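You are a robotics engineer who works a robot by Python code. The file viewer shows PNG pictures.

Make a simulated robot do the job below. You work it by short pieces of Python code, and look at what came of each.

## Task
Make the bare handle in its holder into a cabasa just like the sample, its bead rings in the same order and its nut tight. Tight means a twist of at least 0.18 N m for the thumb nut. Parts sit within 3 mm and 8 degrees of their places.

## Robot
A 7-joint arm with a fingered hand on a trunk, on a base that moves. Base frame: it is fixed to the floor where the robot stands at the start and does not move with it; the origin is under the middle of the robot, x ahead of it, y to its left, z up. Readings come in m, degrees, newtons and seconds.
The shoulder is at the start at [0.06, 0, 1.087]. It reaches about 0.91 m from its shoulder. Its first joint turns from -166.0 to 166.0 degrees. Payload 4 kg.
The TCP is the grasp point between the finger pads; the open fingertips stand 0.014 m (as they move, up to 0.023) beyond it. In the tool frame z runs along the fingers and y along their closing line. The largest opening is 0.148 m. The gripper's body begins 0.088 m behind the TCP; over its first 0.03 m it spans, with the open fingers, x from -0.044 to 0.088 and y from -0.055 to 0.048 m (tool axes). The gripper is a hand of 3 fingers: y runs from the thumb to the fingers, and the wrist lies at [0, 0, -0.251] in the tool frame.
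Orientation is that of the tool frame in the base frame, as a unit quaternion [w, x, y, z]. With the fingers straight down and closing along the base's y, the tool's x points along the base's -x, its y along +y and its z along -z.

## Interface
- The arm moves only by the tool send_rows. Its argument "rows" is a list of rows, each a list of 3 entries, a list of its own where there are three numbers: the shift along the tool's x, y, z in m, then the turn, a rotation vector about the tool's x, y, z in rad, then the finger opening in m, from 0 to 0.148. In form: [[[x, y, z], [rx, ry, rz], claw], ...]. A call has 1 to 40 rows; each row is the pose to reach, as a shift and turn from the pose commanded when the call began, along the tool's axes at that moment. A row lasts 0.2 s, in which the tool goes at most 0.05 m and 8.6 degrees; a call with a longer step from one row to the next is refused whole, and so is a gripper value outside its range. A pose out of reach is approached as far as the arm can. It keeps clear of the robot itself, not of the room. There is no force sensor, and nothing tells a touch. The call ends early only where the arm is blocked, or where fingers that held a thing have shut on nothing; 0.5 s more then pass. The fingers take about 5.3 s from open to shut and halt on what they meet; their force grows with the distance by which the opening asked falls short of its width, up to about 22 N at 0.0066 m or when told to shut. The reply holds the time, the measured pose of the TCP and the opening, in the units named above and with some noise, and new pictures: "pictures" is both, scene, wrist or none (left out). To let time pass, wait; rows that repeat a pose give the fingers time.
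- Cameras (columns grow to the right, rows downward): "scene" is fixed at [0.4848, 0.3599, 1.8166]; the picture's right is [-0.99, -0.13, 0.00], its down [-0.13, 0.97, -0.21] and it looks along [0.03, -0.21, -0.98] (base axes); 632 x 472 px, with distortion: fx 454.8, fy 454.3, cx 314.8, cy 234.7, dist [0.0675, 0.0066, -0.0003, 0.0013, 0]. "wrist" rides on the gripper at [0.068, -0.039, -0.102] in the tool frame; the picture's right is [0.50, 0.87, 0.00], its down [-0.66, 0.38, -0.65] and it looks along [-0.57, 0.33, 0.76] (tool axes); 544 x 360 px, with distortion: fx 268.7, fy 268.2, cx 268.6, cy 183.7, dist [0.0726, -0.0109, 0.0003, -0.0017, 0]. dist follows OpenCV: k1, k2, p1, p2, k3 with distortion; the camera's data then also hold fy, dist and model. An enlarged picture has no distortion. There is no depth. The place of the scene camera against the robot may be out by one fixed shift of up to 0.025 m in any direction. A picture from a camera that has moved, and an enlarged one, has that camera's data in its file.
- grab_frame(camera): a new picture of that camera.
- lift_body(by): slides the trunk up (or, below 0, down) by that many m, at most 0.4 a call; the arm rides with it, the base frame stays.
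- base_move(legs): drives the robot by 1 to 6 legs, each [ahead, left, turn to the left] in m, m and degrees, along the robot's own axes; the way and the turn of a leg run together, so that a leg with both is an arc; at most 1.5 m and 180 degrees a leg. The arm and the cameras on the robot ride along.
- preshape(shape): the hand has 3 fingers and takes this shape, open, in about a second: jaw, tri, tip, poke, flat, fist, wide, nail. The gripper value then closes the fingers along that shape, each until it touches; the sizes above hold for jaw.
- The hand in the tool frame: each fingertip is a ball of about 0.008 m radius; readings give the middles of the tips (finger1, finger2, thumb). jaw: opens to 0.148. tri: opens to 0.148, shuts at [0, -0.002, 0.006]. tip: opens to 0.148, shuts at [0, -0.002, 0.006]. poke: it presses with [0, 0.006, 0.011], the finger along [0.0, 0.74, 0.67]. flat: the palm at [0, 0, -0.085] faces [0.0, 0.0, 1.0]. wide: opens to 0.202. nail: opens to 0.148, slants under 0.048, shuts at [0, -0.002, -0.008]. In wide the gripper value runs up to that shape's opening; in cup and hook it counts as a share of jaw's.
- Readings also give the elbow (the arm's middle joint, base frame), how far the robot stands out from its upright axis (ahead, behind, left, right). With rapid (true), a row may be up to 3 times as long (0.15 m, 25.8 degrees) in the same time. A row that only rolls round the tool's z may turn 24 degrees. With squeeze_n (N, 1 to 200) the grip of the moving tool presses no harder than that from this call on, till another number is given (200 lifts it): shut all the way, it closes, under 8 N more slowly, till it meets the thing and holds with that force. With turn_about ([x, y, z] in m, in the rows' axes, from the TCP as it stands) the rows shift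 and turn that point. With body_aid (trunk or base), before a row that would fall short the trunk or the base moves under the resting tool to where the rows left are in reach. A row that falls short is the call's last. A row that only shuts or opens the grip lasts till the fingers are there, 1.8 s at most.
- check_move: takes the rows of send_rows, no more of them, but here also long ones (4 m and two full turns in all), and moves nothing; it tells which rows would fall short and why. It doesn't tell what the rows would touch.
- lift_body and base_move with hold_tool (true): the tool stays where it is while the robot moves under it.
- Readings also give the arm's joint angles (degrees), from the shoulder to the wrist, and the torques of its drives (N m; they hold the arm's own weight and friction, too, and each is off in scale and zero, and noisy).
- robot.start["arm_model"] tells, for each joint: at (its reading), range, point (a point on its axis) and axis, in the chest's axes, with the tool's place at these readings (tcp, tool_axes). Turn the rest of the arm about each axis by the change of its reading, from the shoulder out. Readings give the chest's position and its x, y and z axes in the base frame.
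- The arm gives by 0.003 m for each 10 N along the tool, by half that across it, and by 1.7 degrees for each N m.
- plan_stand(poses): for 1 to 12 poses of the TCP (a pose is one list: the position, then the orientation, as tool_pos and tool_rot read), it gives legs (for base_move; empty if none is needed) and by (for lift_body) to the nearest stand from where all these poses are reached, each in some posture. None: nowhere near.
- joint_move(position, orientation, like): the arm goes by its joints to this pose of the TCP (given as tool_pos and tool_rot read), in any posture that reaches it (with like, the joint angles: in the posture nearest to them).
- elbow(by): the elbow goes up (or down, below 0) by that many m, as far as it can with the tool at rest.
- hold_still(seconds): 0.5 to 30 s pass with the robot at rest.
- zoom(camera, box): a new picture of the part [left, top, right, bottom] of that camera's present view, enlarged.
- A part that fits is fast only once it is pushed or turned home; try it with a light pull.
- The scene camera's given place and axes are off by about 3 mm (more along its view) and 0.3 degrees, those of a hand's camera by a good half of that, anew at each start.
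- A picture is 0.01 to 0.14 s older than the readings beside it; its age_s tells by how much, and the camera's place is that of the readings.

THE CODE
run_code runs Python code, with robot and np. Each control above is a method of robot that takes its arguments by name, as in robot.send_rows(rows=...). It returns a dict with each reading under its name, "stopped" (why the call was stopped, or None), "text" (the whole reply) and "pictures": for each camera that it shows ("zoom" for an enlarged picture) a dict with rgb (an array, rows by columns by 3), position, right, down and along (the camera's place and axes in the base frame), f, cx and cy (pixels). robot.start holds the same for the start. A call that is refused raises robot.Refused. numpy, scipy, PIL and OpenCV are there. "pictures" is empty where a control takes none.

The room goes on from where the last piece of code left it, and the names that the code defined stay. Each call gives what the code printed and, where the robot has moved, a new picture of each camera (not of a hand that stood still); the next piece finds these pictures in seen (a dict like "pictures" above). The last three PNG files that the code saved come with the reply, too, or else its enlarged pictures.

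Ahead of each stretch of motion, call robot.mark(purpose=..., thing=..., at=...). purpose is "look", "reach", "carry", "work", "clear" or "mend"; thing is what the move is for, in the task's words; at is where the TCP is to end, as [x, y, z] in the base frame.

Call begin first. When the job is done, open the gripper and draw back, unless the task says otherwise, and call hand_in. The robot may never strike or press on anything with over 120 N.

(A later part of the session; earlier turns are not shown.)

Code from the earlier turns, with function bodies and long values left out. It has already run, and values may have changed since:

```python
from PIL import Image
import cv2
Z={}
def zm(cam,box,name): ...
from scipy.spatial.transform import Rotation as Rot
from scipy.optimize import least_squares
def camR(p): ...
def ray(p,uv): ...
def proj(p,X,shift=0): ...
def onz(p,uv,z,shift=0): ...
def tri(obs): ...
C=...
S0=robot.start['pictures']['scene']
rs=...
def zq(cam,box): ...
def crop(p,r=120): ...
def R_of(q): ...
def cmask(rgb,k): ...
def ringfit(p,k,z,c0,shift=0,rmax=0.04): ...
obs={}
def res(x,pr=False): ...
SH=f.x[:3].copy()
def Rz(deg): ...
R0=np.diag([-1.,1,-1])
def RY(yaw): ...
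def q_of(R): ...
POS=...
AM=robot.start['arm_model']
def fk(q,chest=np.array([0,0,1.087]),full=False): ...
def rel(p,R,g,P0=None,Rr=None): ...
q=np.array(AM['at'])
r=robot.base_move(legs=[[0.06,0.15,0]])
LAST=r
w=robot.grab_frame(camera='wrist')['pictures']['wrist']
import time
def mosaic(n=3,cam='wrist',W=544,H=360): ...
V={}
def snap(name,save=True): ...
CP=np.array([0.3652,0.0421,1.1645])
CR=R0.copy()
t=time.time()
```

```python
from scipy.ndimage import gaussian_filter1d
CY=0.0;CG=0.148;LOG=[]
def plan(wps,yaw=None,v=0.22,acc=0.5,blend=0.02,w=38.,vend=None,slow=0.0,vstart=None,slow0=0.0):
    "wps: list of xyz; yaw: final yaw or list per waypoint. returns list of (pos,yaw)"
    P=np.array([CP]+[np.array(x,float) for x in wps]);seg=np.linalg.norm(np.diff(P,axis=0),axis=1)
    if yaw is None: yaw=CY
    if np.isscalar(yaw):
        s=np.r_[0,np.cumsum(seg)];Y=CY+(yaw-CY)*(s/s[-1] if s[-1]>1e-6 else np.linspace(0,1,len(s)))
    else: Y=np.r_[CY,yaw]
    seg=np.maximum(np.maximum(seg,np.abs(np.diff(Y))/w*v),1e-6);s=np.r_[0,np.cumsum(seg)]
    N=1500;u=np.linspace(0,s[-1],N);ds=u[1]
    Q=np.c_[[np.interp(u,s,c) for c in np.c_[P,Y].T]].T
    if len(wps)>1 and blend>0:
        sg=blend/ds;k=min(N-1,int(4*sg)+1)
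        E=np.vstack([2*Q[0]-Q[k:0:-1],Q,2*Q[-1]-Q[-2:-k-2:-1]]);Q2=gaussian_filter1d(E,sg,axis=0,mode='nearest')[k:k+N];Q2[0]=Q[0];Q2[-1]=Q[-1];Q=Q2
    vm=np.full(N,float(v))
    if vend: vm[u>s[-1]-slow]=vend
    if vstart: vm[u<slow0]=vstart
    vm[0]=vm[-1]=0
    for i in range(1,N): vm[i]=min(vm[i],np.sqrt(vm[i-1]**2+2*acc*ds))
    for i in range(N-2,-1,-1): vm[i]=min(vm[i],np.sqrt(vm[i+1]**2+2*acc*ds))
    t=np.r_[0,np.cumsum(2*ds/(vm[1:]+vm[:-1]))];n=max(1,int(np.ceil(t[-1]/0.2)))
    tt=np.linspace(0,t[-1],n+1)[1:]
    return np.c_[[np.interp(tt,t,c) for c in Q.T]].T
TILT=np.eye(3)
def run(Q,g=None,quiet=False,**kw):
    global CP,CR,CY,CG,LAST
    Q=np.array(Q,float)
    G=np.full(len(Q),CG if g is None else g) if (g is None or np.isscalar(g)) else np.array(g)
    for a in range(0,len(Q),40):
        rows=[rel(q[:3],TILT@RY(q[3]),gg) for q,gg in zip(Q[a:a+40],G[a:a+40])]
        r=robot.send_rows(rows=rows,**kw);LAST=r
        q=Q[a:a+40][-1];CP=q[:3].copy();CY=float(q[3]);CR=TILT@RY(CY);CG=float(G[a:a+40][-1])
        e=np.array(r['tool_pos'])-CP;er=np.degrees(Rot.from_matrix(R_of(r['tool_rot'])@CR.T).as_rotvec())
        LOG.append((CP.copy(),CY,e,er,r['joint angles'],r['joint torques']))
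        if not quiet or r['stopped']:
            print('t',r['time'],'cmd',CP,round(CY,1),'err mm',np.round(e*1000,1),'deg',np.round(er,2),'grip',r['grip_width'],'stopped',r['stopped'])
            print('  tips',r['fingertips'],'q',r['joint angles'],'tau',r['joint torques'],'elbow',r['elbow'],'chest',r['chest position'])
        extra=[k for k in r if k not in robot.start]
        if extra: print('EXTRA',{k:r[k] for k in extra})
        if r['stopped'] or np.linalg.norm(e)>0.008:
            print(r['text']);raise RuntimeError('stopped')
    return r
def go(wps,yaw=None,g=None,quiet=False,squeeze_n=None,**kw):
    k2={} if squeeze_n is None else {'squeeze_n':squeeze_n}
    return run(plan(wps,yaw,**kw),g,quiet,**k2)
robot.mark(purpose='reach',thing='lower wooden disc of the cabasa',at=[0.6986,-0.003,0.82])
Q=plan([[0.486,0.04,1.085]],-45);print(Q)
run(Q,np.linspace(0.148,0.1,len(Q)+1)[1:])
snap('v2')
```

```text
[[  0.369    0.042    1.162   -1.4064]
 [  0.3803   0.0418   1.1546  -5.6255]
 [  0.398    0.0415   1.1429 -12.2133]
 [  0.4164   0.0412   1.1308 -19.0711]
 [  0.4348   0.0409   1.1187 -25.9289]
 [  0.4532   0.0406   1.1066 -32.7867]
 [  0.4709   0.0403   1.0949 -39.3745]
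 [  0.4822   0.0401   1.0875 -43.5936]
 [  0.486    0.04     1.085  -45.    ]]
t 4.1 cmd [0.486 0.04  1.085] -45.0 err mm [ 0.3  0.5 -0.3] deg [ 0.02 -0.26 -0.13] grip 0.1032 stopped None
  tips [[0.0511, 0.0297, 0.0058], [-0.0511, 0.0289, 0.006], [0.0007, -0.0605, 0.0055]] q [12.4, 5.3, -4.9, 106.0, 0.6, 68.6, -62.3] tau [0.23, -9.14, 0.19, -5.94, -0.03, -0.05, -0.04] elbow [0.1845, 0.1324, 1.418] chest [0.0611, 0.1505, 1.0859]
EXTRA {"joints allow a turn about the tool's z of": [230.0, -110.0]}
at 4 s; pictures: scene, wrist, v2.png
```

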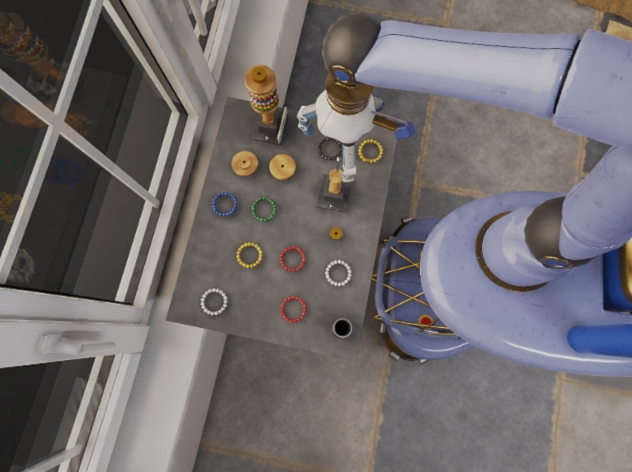

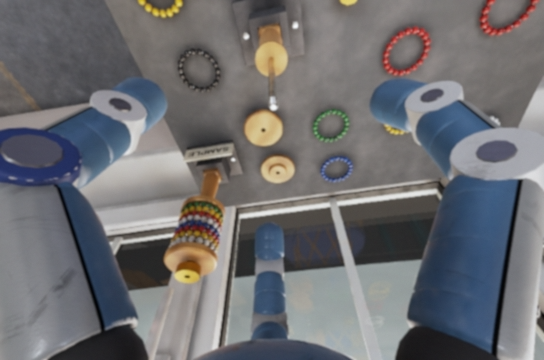

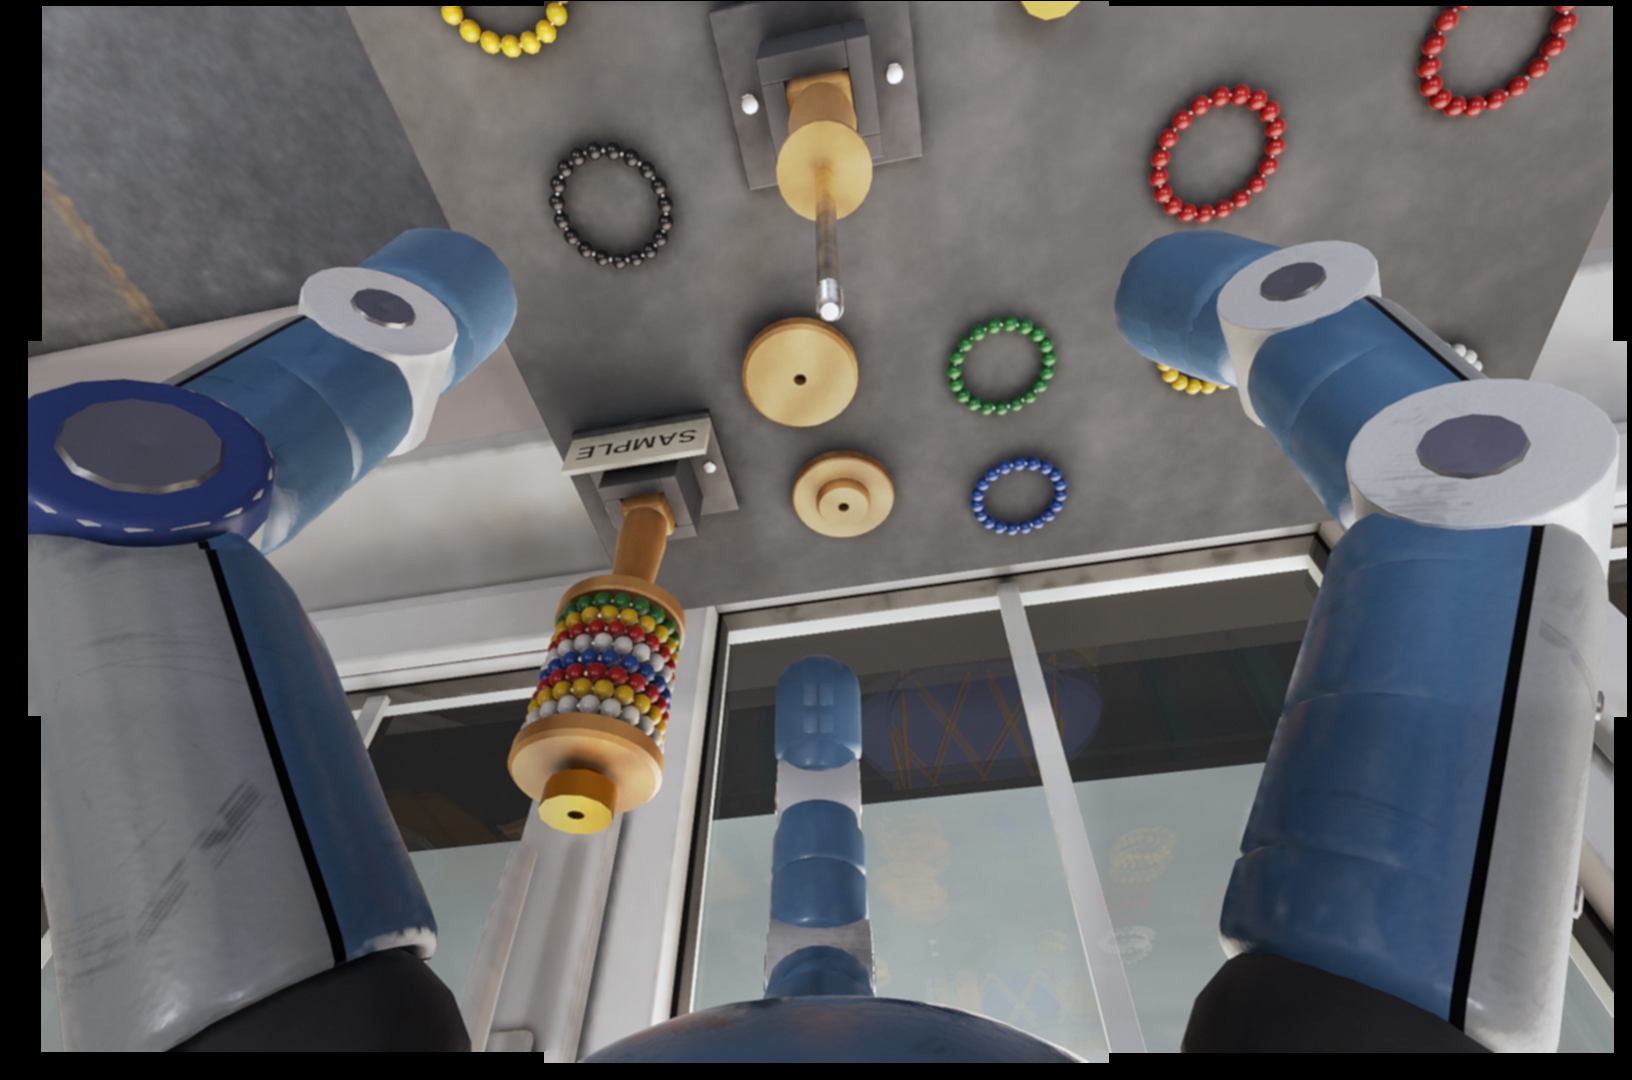

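```python
Q=plan([[0.60,0.025,1.055],[0.6986,-0.003,0.92],[0.6986,-0.003,0.855]],[-66,-90,-90],blend=0.025);print(Q)
run(Q,0.08)
snap('v3')
```

```text
[[  0.4942   0.0389   1.0828 -46.5123]
 [  0.5188   0.0357   1.0764 -51.0492]
 [  0.5563   0.0307   1.0663 -57.9645]
 [  0.5923   0.0253   1.0522 -64.8505]
 [  0.6206   0.019    1.026  -71.0534]
 [  0.6448   0.0123   0.9936 -76.909 ]
 [  0.6687   0.0055   0.9608 -82.7127]
 [  0.6894  -0.0004   0.9269 -87.7582]
 [  0.6978  -0.0028   0.8897 -89.8014]
 [  0.6985  -0.003    0.8637 -89.9867]
 [  0.6986  -0.003    0.855  -90.    ]]
t 6.7 cmd [ 0.6986 -0.003   0.855 ] -90.0 err mm [ 0.4 -0.8  0.1] deg [ 0.  0. -0.] grip 0.0799 stopped None
  tips [[0.042, 0.0242, 0.0066], [-0.0421, 0.0241, 0.006], [0.0, -0.0479, 0.0056]] q [10.3, 57.3, -8.9, 63.5, 8.7, 59.8, -19.5] tau [0.02, -19.39, -0.56, -5.58, -0.02, -0.03, -0.04] elbow [0.4173, 0.0921, 1.2401] chest [0.0612, 0.1505, 1.0859]
EXTRA {"joints allow a turn about the tool's z of": [210.0, -180.0]}
at 7 s; pictures: scene, wrist, v3.png
```

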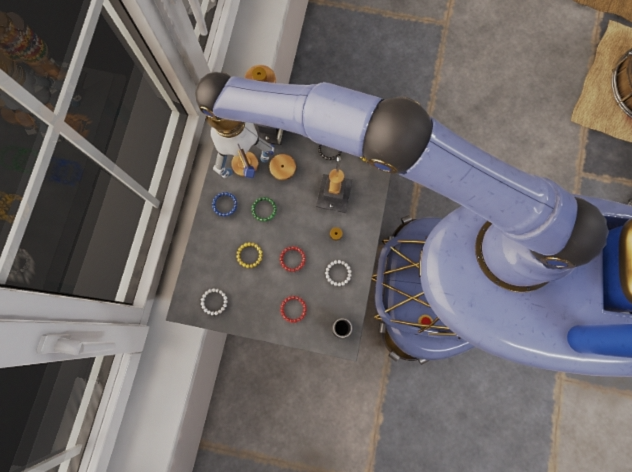

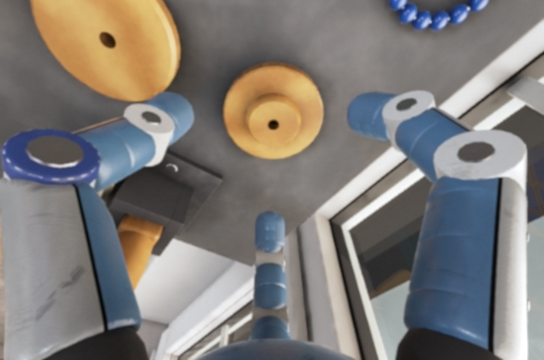

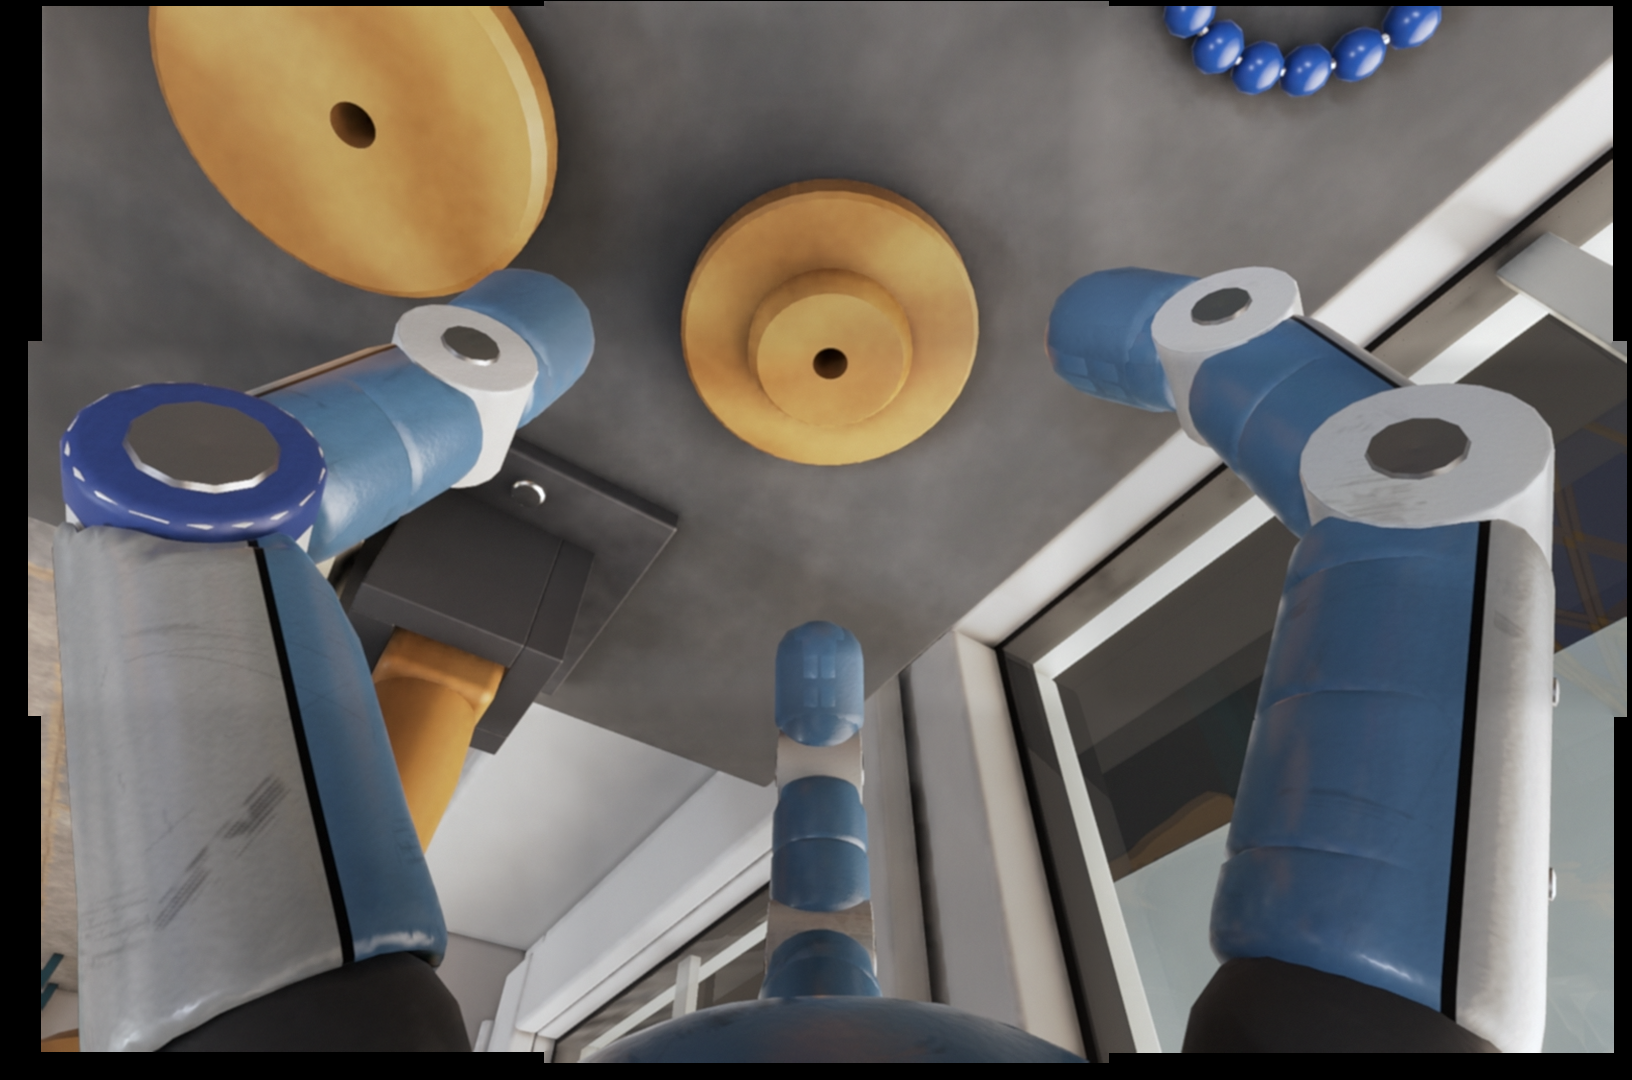

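```python
def darkc(p,uv,r):
    u,v=int(round(uv[0])),int(round(uv[1]));a=p['rgb'][v-r:v+r+1,u-r:u+r+1].astype(float)[...,1]
    bg=np.median(np.r_[a[0],a[-1],a[:,0],a[:,-1]]);m=a<0.68*bg
    y,x=np.nonzero(m);return np.array([u-r+x.mean(),v-r+y.mean()])
def nrm(p,uv): # normalized camera ray
    v=camR(p)@ray(p,uv)[0];return v[:2]/v[2]
OB=[] # (view,name,normalized,sigma_rad)
def add(view,name,p,uv,sig=1.0): OB.append((view,name,nrm(p,uv),sig/800))
for k,v in C.items():
    if v[1] is None or k in rs: continue
    if k=='rodtip': continue
    add('scene',k,Z[v[0][0]],v[0][1],0.5);add('v0',k,Z[v[1][0]],v[1][1],2.5 if k=='rodbase' else 1)
add('scene','screwL',Z['s_handle'],(263.5,296),0.5);add('scene','sscrewL',Z['s_discs'],(340.5,31.5),0.5)
add('scene','rodtip',Z['s_handle'],(292,111),1);add('v0','rodtip',Z['w_handle'],(276.5,325.5),1)
add('v0','screwR',Z['w_handle'],(217,70.5));
for k,o in obs.items():
    add('scene',k,o[0][0],o[0][1],0.4);add('v0',k,o[1][0],o[1][1],1.2)
for vn,ks in {'v1':['black','blue','green','yellowB','red1','red2','white1','white2'],'v2':['black','blue','green','red1']}.items():
    for k in ks:
        c0=POS.get(k,(0.5085,-0.0667));c,r,pc=ringfit(V[vn],k,0.803,c0);print(vn,k,c,r);add(vn,k,V[vn],proj(V[vn],c)[0],1.2)
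for vn,d in {'v1':{'plainhole':(564,400,10),'bosshole':(525,495,9),'nut':(866,324,10)},'v2':{'plainhole':(800,380,12),'bosshole':(843,507,10),'samplenut':(575,815,12)},'v3':{'plainhole':(353,125,32),'bosshole':(830,364,24)}}.items():
    for k,(u,v,r) in d.items():
        uv=darkc(V[vn],(u,v),r);print(vn,k,uv);add(vn,k,V[vn],uv,0.7)
for vn,d in {'v1':{'screwR':(664,232.5),'screwL':(756.5,291.5),'sscrewL':(444.5,401),'rodtip':(659,480),'rodbase':(689,355.5),'tubetop':(1182,467.5),'cornerFL':(881,718)},
 'v2':{'screwR':(750,104),'screwL':(895,73.5),'sscrewL':(710,467.5),'rodtip':(830,311),'rodbase':(824.5,172),'cornerFR':(582,630)},'v3':{'sscrewL':(528.5,493),'cornerFR':(765,787)}}.items():
    for k,uv in d.items():
        if k.startswith('corner'): continue
        add(vn,k,V[vn],uv,1.5)
# nominal hand-eye
Rc0=camR({'right':[0.5,0.866,0],'down':[-0.6552,0.3783,-0.6539],'along':[-0.5663,0.3269,0.7566]});tc0=np.array([0.068,-0.0392,-0.1017])
VP={'v0':(np.array([0.3054,-0.1083,1.165]),R0)}
for k in V: VP[k]=(V[k]['CP'],V[k]['CR'])
PTS={}
def ba(verbose=True):
    global HE,PTS,VC
    views=sorted({o[0] for o in OB});names=sorted({o[1] for o in OB})
    def cam(x,i):
        d=x[6+6*i:12+6*i];dR=Rot.from_rotvec(d[3:]).as_matrix()
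        if views[i]=='scene': return S0['position']+d[:3],camR(S0)@dR.T
        P,R=VP[views[i]];R=dR@R
        return P+d[:3]+R@(tc0+x[:3]),(Rc0@Rot.from_rotvec(x[3:6]).as_matrix().T)@R.T
    n0=6+6*len(views);x0=np.zeros(n0+3*len(names)+1);x0[-1]=0.803
    x0[6+6*views.index('scene'):9+6*views.index('scene')]=SH
    for j,n in enumerate(names):
        A=np.zeros((3,3));b=np.zeros(3)
        for o in OB:
            if o[1]==n:
                c,R=cam(x0,views.index(o[0]));r=R.T@np.r_[o[2],1];r/=np.linalg.norm(r);M=np.eye(3)-np.outer(r,r);A+=M;b+=M@c
        x0[n0+3*j:n0+3*j+3]=np.linalg.solve(A,b)
    vi=np.array([views.index(o[0]) for o in OB]);ni=np.array([names.index(o[1]) for o in OB]);U=np.array([o[2] for o in OB]);sg=np.array([o[3] for o in OB])
    def rr(x):
        cs=[cam(x,i) for i in range(len(views))];X=x[n0:-1].reshape(-1,3)
        Cc=np.array([c[0] for c in cs]);Rr=np.array([c[1] for c in cs])
        c=np.einsum('nij,nj->ni',Rr[vi],X[ni]-Cc[vi]);out=[((c[:,:2]/c[:,2:]-U)/sg[:,None]).ravel()]
        out+=[x[:3]/0.0015,x[3:6]/np.radians(0.2)]
        for i,v in enumerate(views):
            d=x[6+6*i:12+6*i]
            out+=[d[:3]/0.02,d[3:]/np.radians(0.3)] if v=='scene' else [d[:3]/(0.001 if v=='v0' else 0.0005),d[3:]/np.radians(0.12)]
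        out.append(np.array([(X[names.index(k),2]-x[-1])/0.0004 for k in rs]))
        return np.concatenate(out)
    f=least_squares(rr,x0,loss='soft_l1',f_scale=2,x_scale=0.001);x=f.x;sd=np.sqrt(np.diag(np.linalg.inv(f.jac.T@f.jac)))
    HE=(tc0+x[:3],Rc0@Rot.from_rotvec(x[3:6]).as_matrix().T)
    PTS={n:x[n0+3*j:n0+3*j+3] for j,n in enumerate(names)};VC={v:cam(x,i) for i,v in enumerate(views)}
    if verbose:
        print('cost',f.cost,len(f.fun)-len(x),'he mm',x[:3]*1000,sd[:3]*1000,'deg',np.degrees(x[3:6]),'ringz',x[-1],sd[-1])
        for i,v in enumerate(views): print(v,np.round(x[6+6*i:9+6*i]*1000,2),np.round(np.degrees(x[9+6*i:12+6*i]),2))
        for j,n in enumerate(names): print(n,PTS[n],np.round(sd[n0+3*j:n0+3*j+3]*1000,1))
        e=f.fun[:2*len(OB)].reshape(-1,2)
        print([(o[0],o[1],np.round(ee,1)) for o,ee in zip(OB,e) if np.abs(ee).max()>2])
ba()
```

```text
v1 black [ 0.5062 -0.0644  0.803 ] 0.02466035233032695
v1 blue [0.7266 0.0993 0.803 ] 0.024724651334747588
v1 green [0.6372 0.0993 0.803 ] 0.024701143584163553
v1 yellowB [0.6525 0.2071 0.803 ] 0.024702915207045525
v1 red1 [0.5578 0.2035 0.803 ] 0.02474850884221275
v1 red2 [0.5405 0.3113 0.803 ] 0.024721439097176605
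v1 white1 [0.4547 0.2225 0.803 ] 0.025040608784641198
v1 white2 [0.7137 0.318  0.803 ] 0.025058312608896183
v2 black [ 0.5086 -0.0626  0.803 ] 0.024599290085278332
v2 blue [0.7291 0.101  0.803 ] 0.024789829246454623
v2 green [0.6397 0.1009 0.803 ] 0.024827932793981128
v2 red1 [0.5603 0.2054 0.803 ] 0.02483769481281745
v1 plainhole [563.8154 399.5231]
v1 bosshole [525.383  494.8511]
v1 nut [865.6712 323.4384]
v2 plainhole [799.5943 379.2547]
v2 bosshole [843.125  506.6528]
v2 samplenut [575.2477 814.5963]
v3 plainhole [352.716  124.5641]
v3 bosshole [829.8217 363.0012]
cost 8.216955513465079 85 he mm [ 0.4334  0.1855 -0.0702] [1.0959 0.9484 1.4971] deg [-0.0494 -0.0011  0.0021] ringz 0.8007479732149015 0.0021434227492481295
scene [  7.23   0.74 -13.6 ] [0.1  0.13 0.02]
v0 [-0.05 -0.6   0.23] [-0.08  0.06  0.02]
v1 [ 0.02  0.06 -0.01] [0.   0.   0.03]
v2 [-0.02  0.16 -0.17] [ 0.02 -0.11 -0.04]
v3 [ 0.01 -0.07  0.12] [-0.01  0.   -0.01]
black [ 0.5087 -0.0637  0.8006] [0.9 0.9 2.2]
blue [0.7311 0.1018 0.8007] [1.4 1.2 2.2]
bosshole [0.7005 0.0001 0.815 ] [1.  1.  2.2]
green [0.6407 0.1016 0.8007] [1.2 1.1 2.2]
nut [0.4714 0.1391 0.8134] [1.1 1.2 2.3]
plainhole [ 0.6123 -0.0016  0.815 ] [0.9 0.9 1.9]
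red1 [0.5602 0.2069 0.8007] [1.2 1.4 2.2]
red2 [0.5429 0.3161 0.8007] [1.5 1.7 2.2]
rodbase [0.4866 0.0435 0.9189] [0.9 0.9 2.2]
rodtip [0.4875 0.0437 1.0165] [1.  0.9 1.9]
samplenut [ 0.6569 -0.1002  1.0229] [1.1 0.9 1.8]
screwL [0.4892 0.0743 0.8061] [1.  1.1 2.7]
screwR [0.4849 0.0123 0.8049] [1.1 1.  2.7]
sscrewL [ 0.6589 -0.069   0.8058] [0.9 1.  2.1]
tubetop [0.4358 0.3429 0.863 ] [1.5 1.9 2.3]
white1 [0.4556 0.2254 0.8009] [1.3 1.5 2.2]
white2 [0.7168 0.3223 0.8009] [1.7 1.8 2.2]
yellowA [ 0.4148 -0.0698  0.8008] [1.  1.  2.2]
yellowB [0.6566 0.2108 0.8007] [1.4 1.4 2.2]
[]
at 7 s; pictures: none, as the robot has not moved
```

```python
robot.mark(purpose='reach',thing='lower wooden disc of the cabasa',at=[0.7005,0.0,0.8125])
robot.start["joints allow a turn about the tool's z of"]=0
go([[0.7005,0.0,0.835],[0.7005,0.0,0.8125]],g=0.07,v=0.08,acc=0.2,blend=0.006)
snap('v4')
zm('scene',[200,125,300,200],'s_a')
```

```text
t 7.9 cmd [0.7005 0.     0.8125] -90.0 err mm [ 0.8 -1.   2.4] deg [ 0.   -0.16 -0.  ] grip 0.0706 stopped None
  tips [[0.0375, 0.0221, 0.0045], [-0.0367, 0.0217, 0.0048], [0.0, -0.0423, 0.0066]] q [10.2, 61.3, -8.4, 63.3, 9.0, 55.9, -19.3] tau [0.82, -15.74, -0.51, -4.37, -0.11, -0.13, -0.07] elbow [0.4302, 0.0897, 1.2153] chest [0.0608, 0.1506, 1.086]
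s_a (472, 632, 3) {'position': array([0.4848, 0.3599, 1.8166]), 'right': array([-0.9916, -0.1294,  0.    ]), 'down': array([-0.1264,  0.9689, -0.2129]), 'along': array([ 0.0275, -0.2111, -0.9771]), 'f': 2873.4, 'cx': 724.1, 'cy': 690.8, 'age_s': 0.043}
at 8 s; pictures: scene, wrist, v4.png, s_a.png
```

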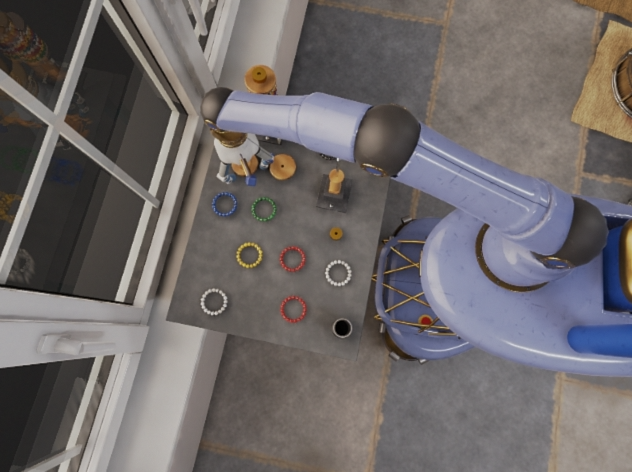

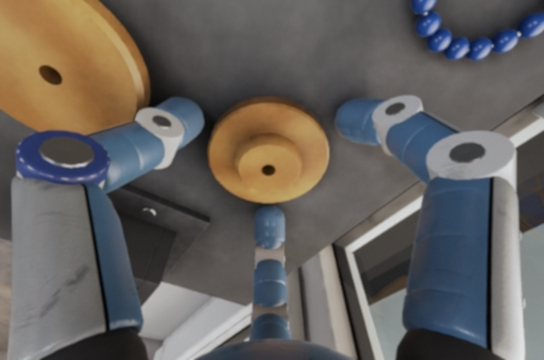

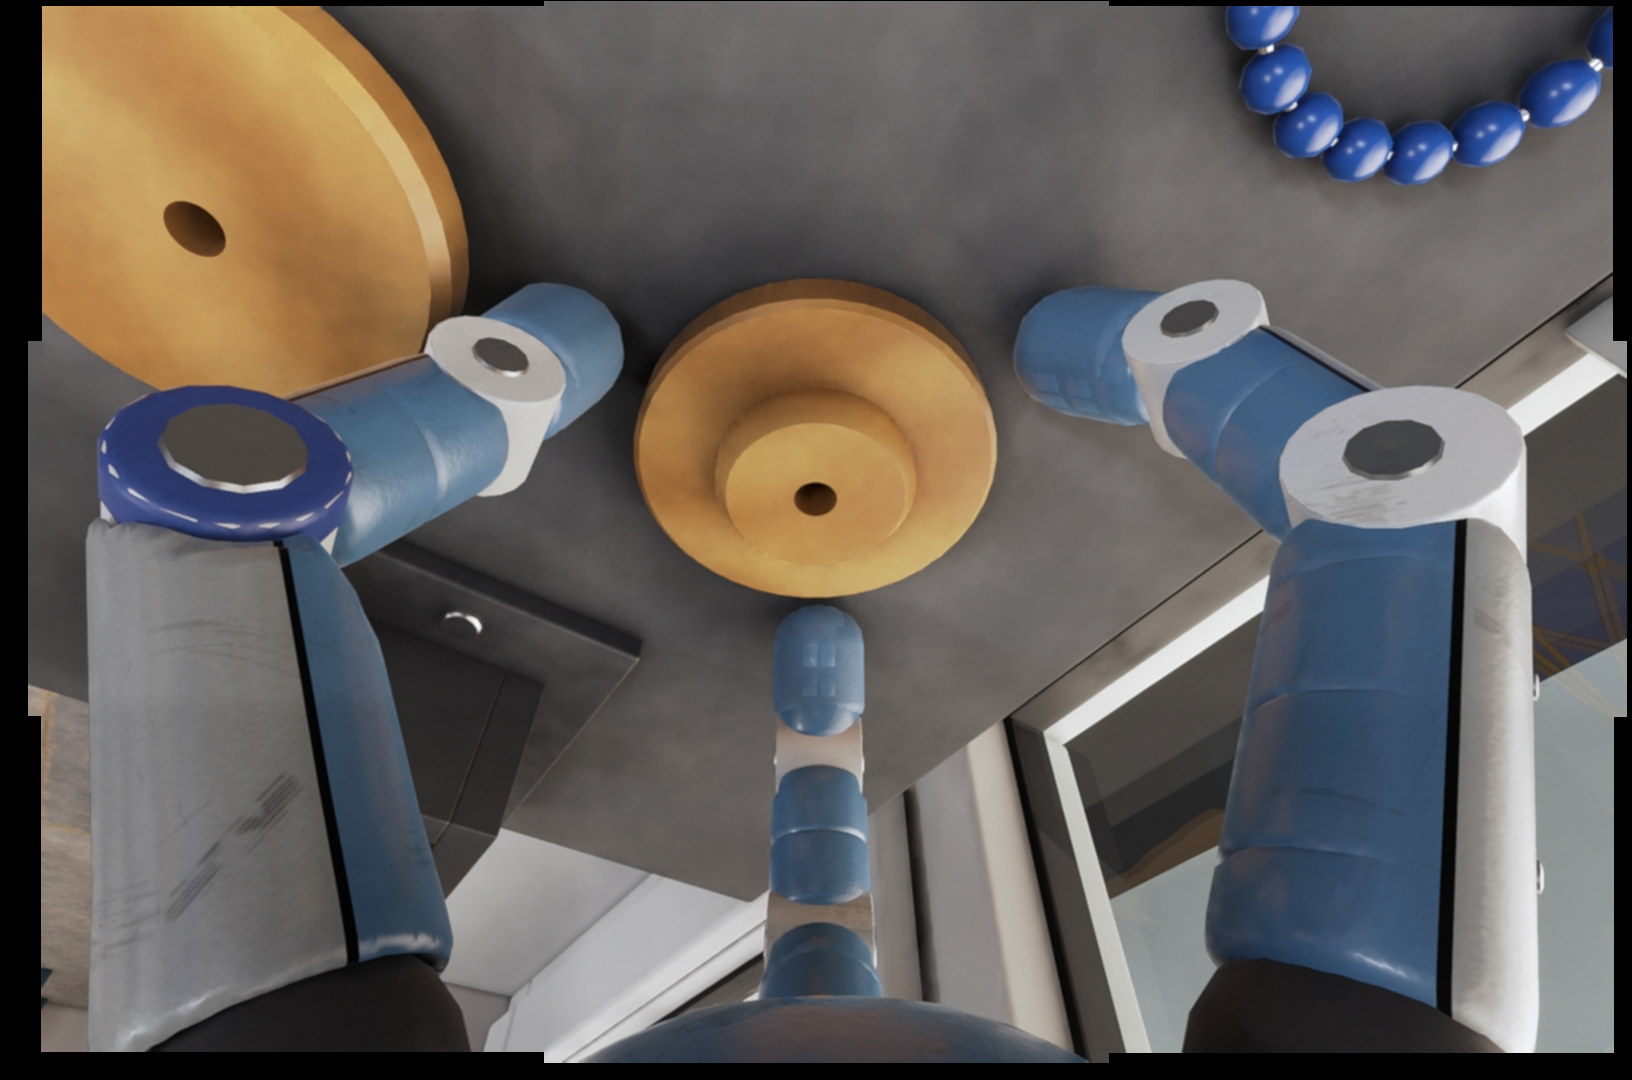

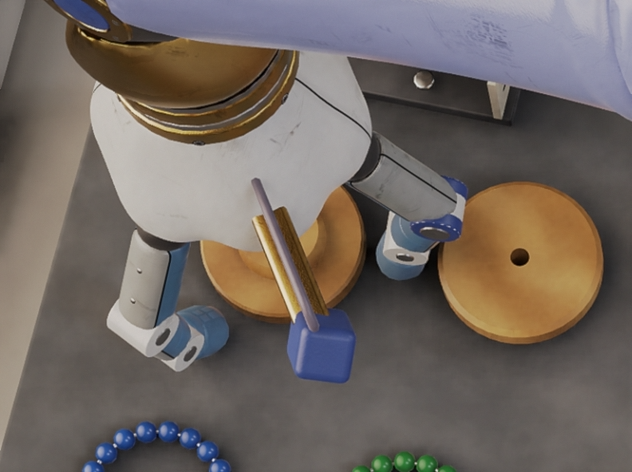

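```python
def jac(q):
    R=np.eye(3);t=np.zeros(3);J=[];tcp=fk(q,np.zeros(3))[0]
    for i in range(7):
        p=np.array(AM['point'][i]);a=np.array(AM['axis'][i]);a=a/np.linalg.norm(a)
        J.append(np.r_[np.cross(R@a,tcp-(R@p+t)),R@a])
        Ri=Rot.from_rotvec(a*np.radians(q[i]-AM['at'][i])).as_matrix();t=t+R@(p-Ri@p);R=R@Ri
    return np.array(J)
def force(q,tau,tau0):
    J=jac(q);return np.linalg.lstsq(J[:,:3],-(np.array(tau)-tau0),rcond=None)[0]
print(force(LAST['joint angles'],LAST['joint torques'],np.array([0.02,-19.6,-0.56,-5.4,-0.02,-0.03,-0.04])))
for k,(u,v,r) in {'plainhole':(195,229,42),'bosshole':(815,499,28)}.items():
    uv=darkc(V['v4'],(u,v),r);print(k,uv);add('v4',k,V['v4'],uv,0.7)
add('v4','sscrewL',V['v4'],(462.5,624.5),1.5)
add('v4','scorner',V['v4'],(639.5,659),1.5);add('v3','scorner',V['v3'],(677,528),1.5);add('v2','scorner',V['v2'],(736.5,511.5),1.5);add('scene','scorner',Z['s_discs'],(226.5,39),0.7)
VP['v4']=(np.array([0.7005,-0.0003,0.8142]),RY(-90))
import inspect
def ba(verbose=True,zr=(0.8045,0.0007)):
    global HE,PTS,VC
    views=sorted({o[0] for o in OB});names=sorted({o[1] for o in OB})
    def cam(x,i):
        d=x[6+6*i:12+6*i];dR=Rot.from_rotvec(d[3:]).as_matrix()
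        if views[i]=='scene': return S0['position']+d[:3],camR(S0)@dR.T
        P,R=VP[views[i]];R=dR@R
        return P+d[:3]+R@(tc0+x[:3]),(Rc0@Rot.from_rotvec(x[3:6]).as_matrix().T)@R.T
    n0=6+6*len(views);x0=np.zeros(n0+3*len(names)+1);x0[-1]=0.803
    x0[6+6*views.index('scene'):9+6*views.index('scene')]=SH
    for j,n in enumerate(names):
        A=np.zeros((3,3));b=np.zeros(3)
        for o in OB:
            if o[1]==n:
                c,R=cam(x0,views.index(o[0]));r=R.T@np.r_[o[2],1];r/=np.linalg.norm(r);M=np.eye(3)-np.outer(r,r);A+=M;b+=M@c
        x0[n0+3*j:n0+3*j+3]=np.linalg.solve(A,b)
    vi=np.array([views.index(o[0]) for o in OB]);ni=np.array([names.index(o[1]) for o in OB]);U=np.array([o[2] for o in OB]);sg=np.array([o[3] for o in OB])
    def rr(x):
        cs=[cam(x,i) for i in range(len(views))];X=x[n0:-1].reshape(-1,3)
        Cc=np.array([c[0] for c in cs]);Rr=np.array([c[1] for c in cs])
        c=np.einsum('nij,nj->ni',Rr[vi],X[ni]-Cc[vi]);out=[((c[:,:2]/c[:,2:]-U)/sg[:,None]).ravel()]
        out+=[x[:3]/0.002,x[3:6]/np.radians(0.2)]
        for i,v in enumerate(views):
            d=x[6+6*i:12+6*i]
            out+=[d[:3]/0.02,d[3:]/np.radians(0.3)] if v=='scene' else [d[:3]/(0.001 if v=='v0' else 0.0005),d[3:]/np.radians(0.12)]
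        out.append(np.array([(X[names.index(k),2]-x[-1])/0.0004 for k in rs]+[(x[-1]-zr[0])/zr[1]]))
        return np.concatenate(out)
    f=least_squares(rr,x0,loss='soft_l1',f_scale=2,x_scale=0.001);x=f.x;sd=np.sqrt(np.diag(np.linalg.inv(f.jac.T@f.jac)))
    HE=(tc0+x[:3],Rc0@Rot.from_rotvec(x[3:6]).as_matrix().T)
    PTS={n:x[n0+3*j:n0+3*j+3] for j,n in enumerate(names)};VC={v:cam(x,i) for i,v in enumerate(views)}
    if verbose:
        print('cost',f.cost,len(f.fun)-len(x),'he mm',x[:3]*1000,sd[:3]*1000,'deg',np.degrees(x[3:6]),'ringz',x[-1],sd[-1])
        for i,v in enumerate(views): print(v,np.round(x[6+6*i:9+6*i]*1000,2),np.round(np.degrees(x[9+6*i:12+6*i]),2))
        for j,n in enumerate(names): print(n,PTS[n],np.round(sd[n0+3*j:n0+3*j+3]*1000,1))
        e=f.fun[:2*len(OB)].reshape(-1,2)
        print([(o[0],o[1],np.round(ee,1)) for o,ee in zip(OB,e) if np.abs(ee).max()>2])
ba()
```

```text
[-1.437   1.2677  6.9739]
plainhole [194.514  228.4469]
bosshole [815.0141 498.5839]
cost 12.916827519037161 97 he mm [ 0.5475  0.0049 -3.1704] [1.1551 1.0179 1.3096] deg [-0.0832 -0.0147  0.0203] ringz 0.8042004527011399 0.0007054461832711105
scene [  6.96   1.12 -10.48] [0.08 0.11 0.01]
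v0 [-0.09 -0.59  0.14] [-0.08  0.06  0.02]
v1 [-0.    0.06  0.  ] [0.   0.   0.02]
v2 [ 0.05  0.11 -0.19] [ 0.04 -0.09 -0.03]
v3 [ 0.17 -0.23  0.04] [-0.02 -0.02  0.  ]
v4 [-0.21  0.19  0.27] [-0.01  0.01 -0.02]
black [ 0.5085 -0.0636  0.804 ] [0.9 0.9 0.8]
blue [0.731  0.1017 0.8041] [1.4 1.2 0.8]
bosshole [0.7005 0.     0.8181] [1.  1.  1.1]
green [0.6406 0.1016 0.8041] [1.2 1.1 0.8]
nut [0.4714 0.1391 0.8168] [1.1 1.2 1.3]
plainhole [ 0.6123 -0.0016  0.818 ] [0.9 0.9 1.1]
red1 [0.5602 0.2069 0.8042] [1.3 1.3 0.8]
red2 [0.5429 0.316  0.8041] [1.5 1.7 0.8]
rodbase [0.4865 0.0434 0.9221] [1.  0.9 1.5]
rodtip [0.4874 0.0437 1.0196] [1.  0.9 1.3]
samplenut [ 0.6569 -0.1003  1.0259] [1.1 0.9 1.3]
scorner [ 0.6943 -0.0638  0.8065] [1.  1.4 1.5]
screwL [0.4891 0.0743 0.8095] [1.  1.1 2. ]
screwR [0.4849 0.0123 0.8081] [1.1 1.  2. ]
sscrewL [ 0.659  -0.0692  0.8086] [0.8 1.  1.2]
tubetop [0.4359 0.3429 0.8664] [1.5 1.8 1.3]
white1 [0.4556 0.2254 0.8044] [1.3 1.4 0.8]
white2 [0.7168 0.3222 0.8043] [1.7 1.7 0.8]
yellowA [ 0.4147 -0.0698  0.8043] [0.9 1.  0.8]
yellowB [0.6565 0.2108 0.8041] [1.4 1.4 0.8]
[('v2', 'scorner', array([ 1.2, -2. ]))]
at 8 s; pictures: none, as the robot has not moved
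```

```python
ZG=0.8150
run([[0.7005,0.0,ZG,-90]]*2,[0.066,0.0],squeeze_n=10)
snap('v5')
```

```text
t 8.8 cmd [0.7005 0.     0.815 ] -90.0 err mm [ 1.1 -1.1 -0.1] deg [ 0.  0. -0.] grip 0.0565 stopped None
  tips [[0.0302, 0.0172, 0.0045], [-0.0297, 0.0173, 0.0053], [0.0, -0.0353, 0.0044]] q [10.2, 61.3, -8.4, 63.3, 8.9, 56.0, -19.3] tau [0.02, -19.55, -0.64, -5.87, -0.04, 0.04, -0.02] elbow [0.4241, 0.0924, 1.2163] chest [0.0612, 0.1505, 1.0859]
at 9 s; pictures: scene, wrist, v5.png
```

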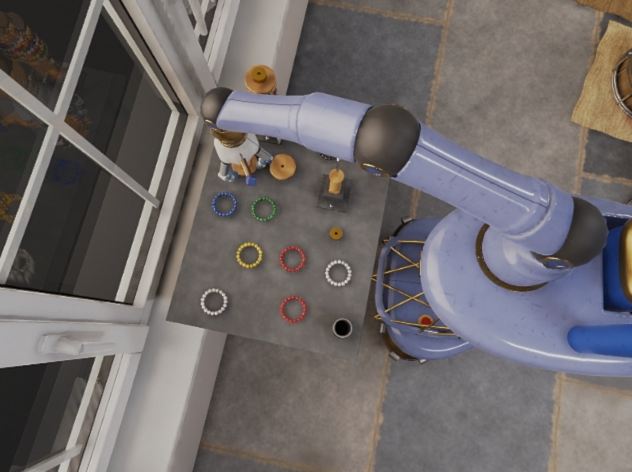

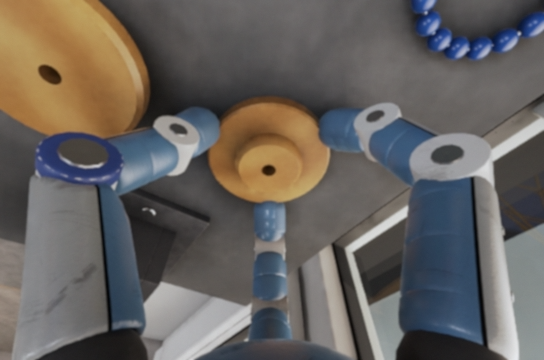

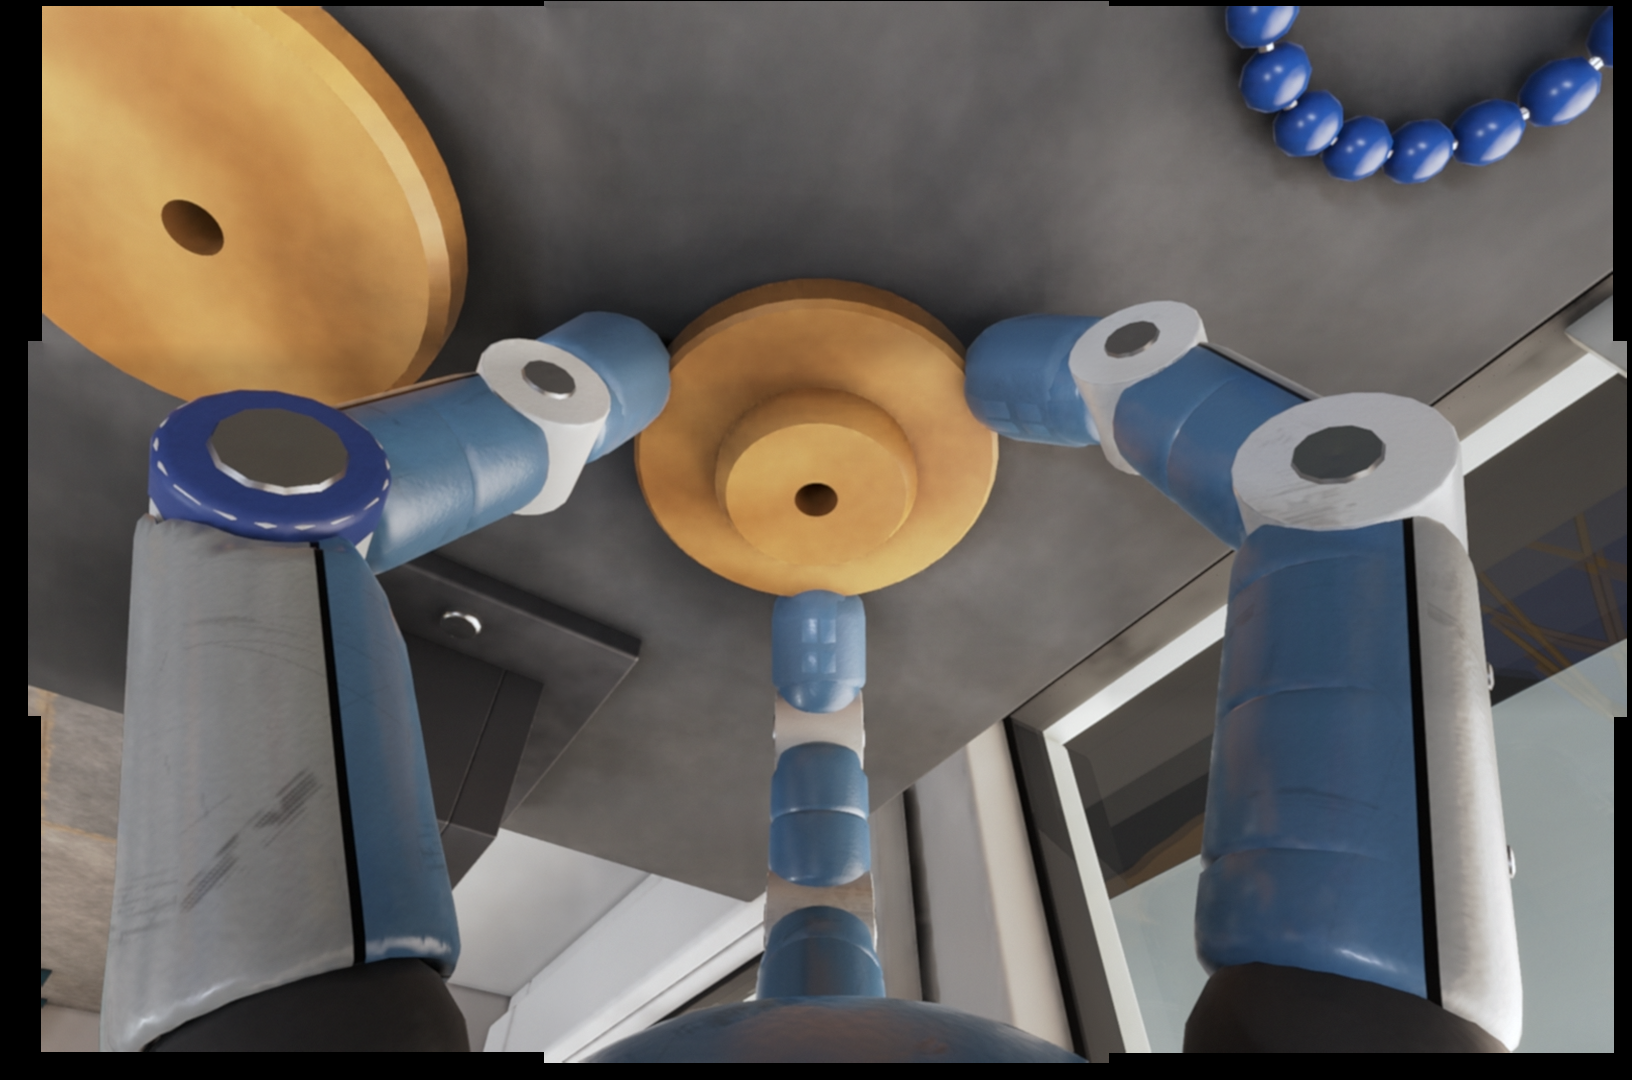

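```python
robot.mark(purpose='carry',thing='lower wooden disc of the cabasa',at=[0.487,0.0436,0.939])
go([[0.7005,0.0,0.84]],v=0.08,acc=0.2)
snap('v6')
for n in('v5','v6'): print(darkc(V[n],(815,497),30))
```

```text
t 9.9 cmd [0.7005 0.     0.84  ] -90.0 err mm [-0.7  0.4  0. ] deg [ 0.   -0.16 -0.  ] grip 0.056 stopped None
  tips [[0.0292, 0.0169, 0.0052], [-0.0297, 0.0173, 0.0053], [0.0, -0.0353, 0.0044]] q [10.1, 58.7, -8.6, 63.6, 8.7, 58.2, -19.2] tau [0.07, -18.56, -0.64, -6.01, -0.04, 0.1, 0.0] elbow [0.4193, 0.0933, 1.2308] chest [0.0612, 0.1505, 1.0859]
[815.6808 499.1658]
[816.6151 499.6837]
at 10 s; pictures: scene, wrist, v6.png
```

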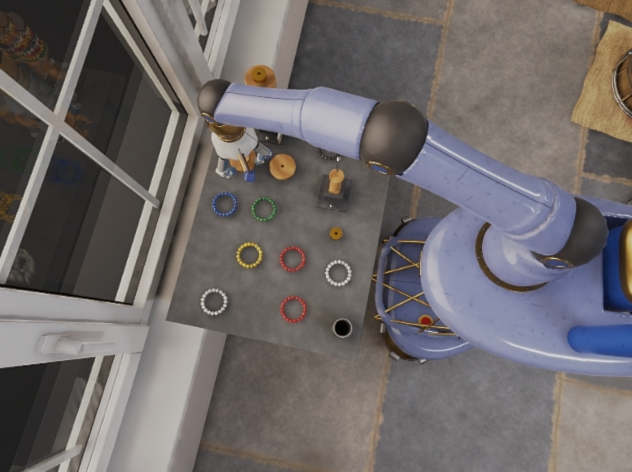

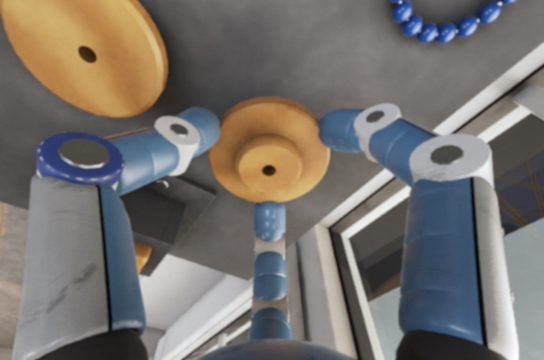

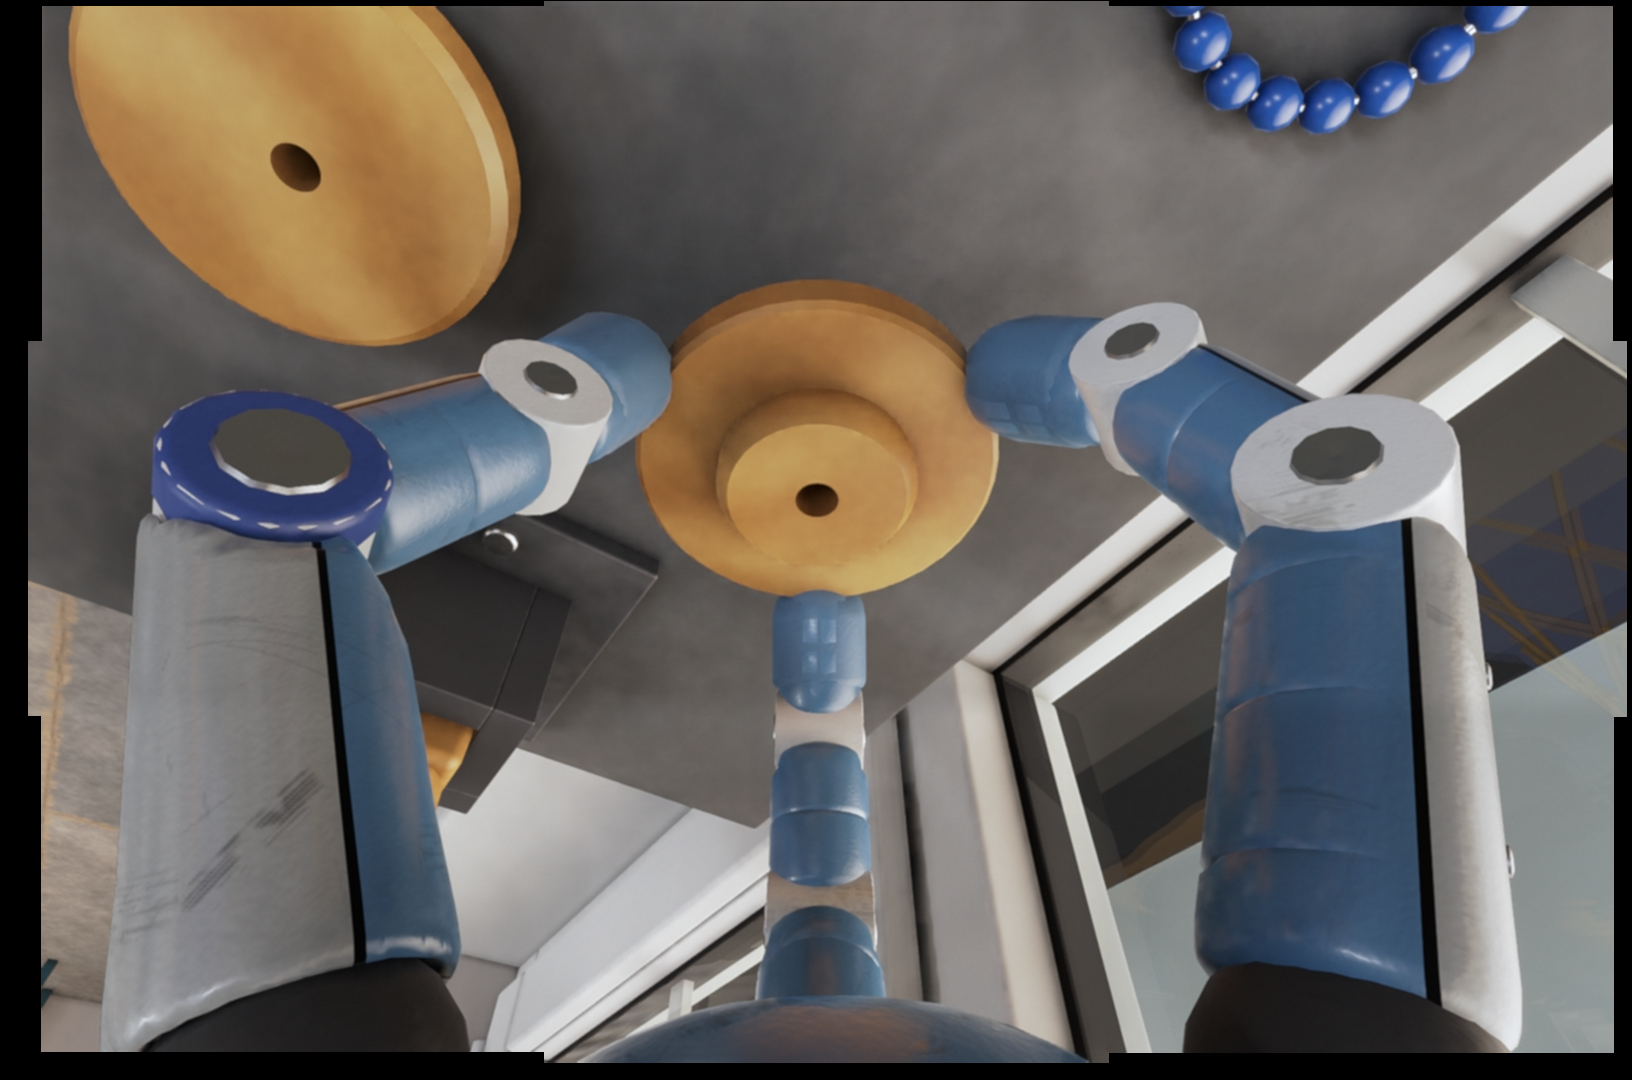

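```python
for k,(u,v,r) in {'plainhole':(296,167,36)}.items():
    add('v6',k,V['v6'],darkc(V['v6'],(u,v),r),0.7)
add('v6','sscrewL',V['v6'],(500,541),1.5);add('v6','scorner',V['v6'],(657,575.5),1.5)
VP['v6']=(CP.copy(),CR.copy());VP['v4']=(np.array([0.7005,0,0.8148]),RY(-90))
go([[0.695,0.005,0.93],[0.61,0.035,1.07],[0.487,0.0436,1.115]],[-92,-112,-135],blend=0.03)
snap('v7');VP['v7']=(CP.copy(),CR.copy())
zm('wrist',[225,30,315,110],'w_a')
```

```text
t 12.7 cmd [0.487  0.0436 1.115 ] -135.0 err mm [-0.4 -1.  -0.2] deg [-0.23 -0.34  0.03] grip 0.056 stopped None
  tips [[0.0305, 0.0179, 0.0052], [-0.0297, 0.0173, 0.0053], [0.0, -0.0353, 0.0044]] q [-2.1, 4.3, -19.5, 101.9, 1.5, 73.7, 27.2] tau [-0.43, -7.75, 0.34, -6.57, -0.09, 0.06, 0.03] elbow [0.1819, 0.1416, 1.419] chest [0.061, 0.1505, 1.0859]
w_a (358, 544, 3) {'position': array([0.507 , 0.1177, 1.2163]), 'right': array([ 0.9661, -0.2581,  0.003 ]), 'down': array([-0.1971, -0.7301,  0.6543]), 'along': array([-0.1667, -0.6327, -0.7562]), 'f': 1242.9, 'cx': 265.0, 'cy': 697.4, 'age_s': 0.036}
at 13 s; pictures: scene, wrist, v7.png, w_a.png
```

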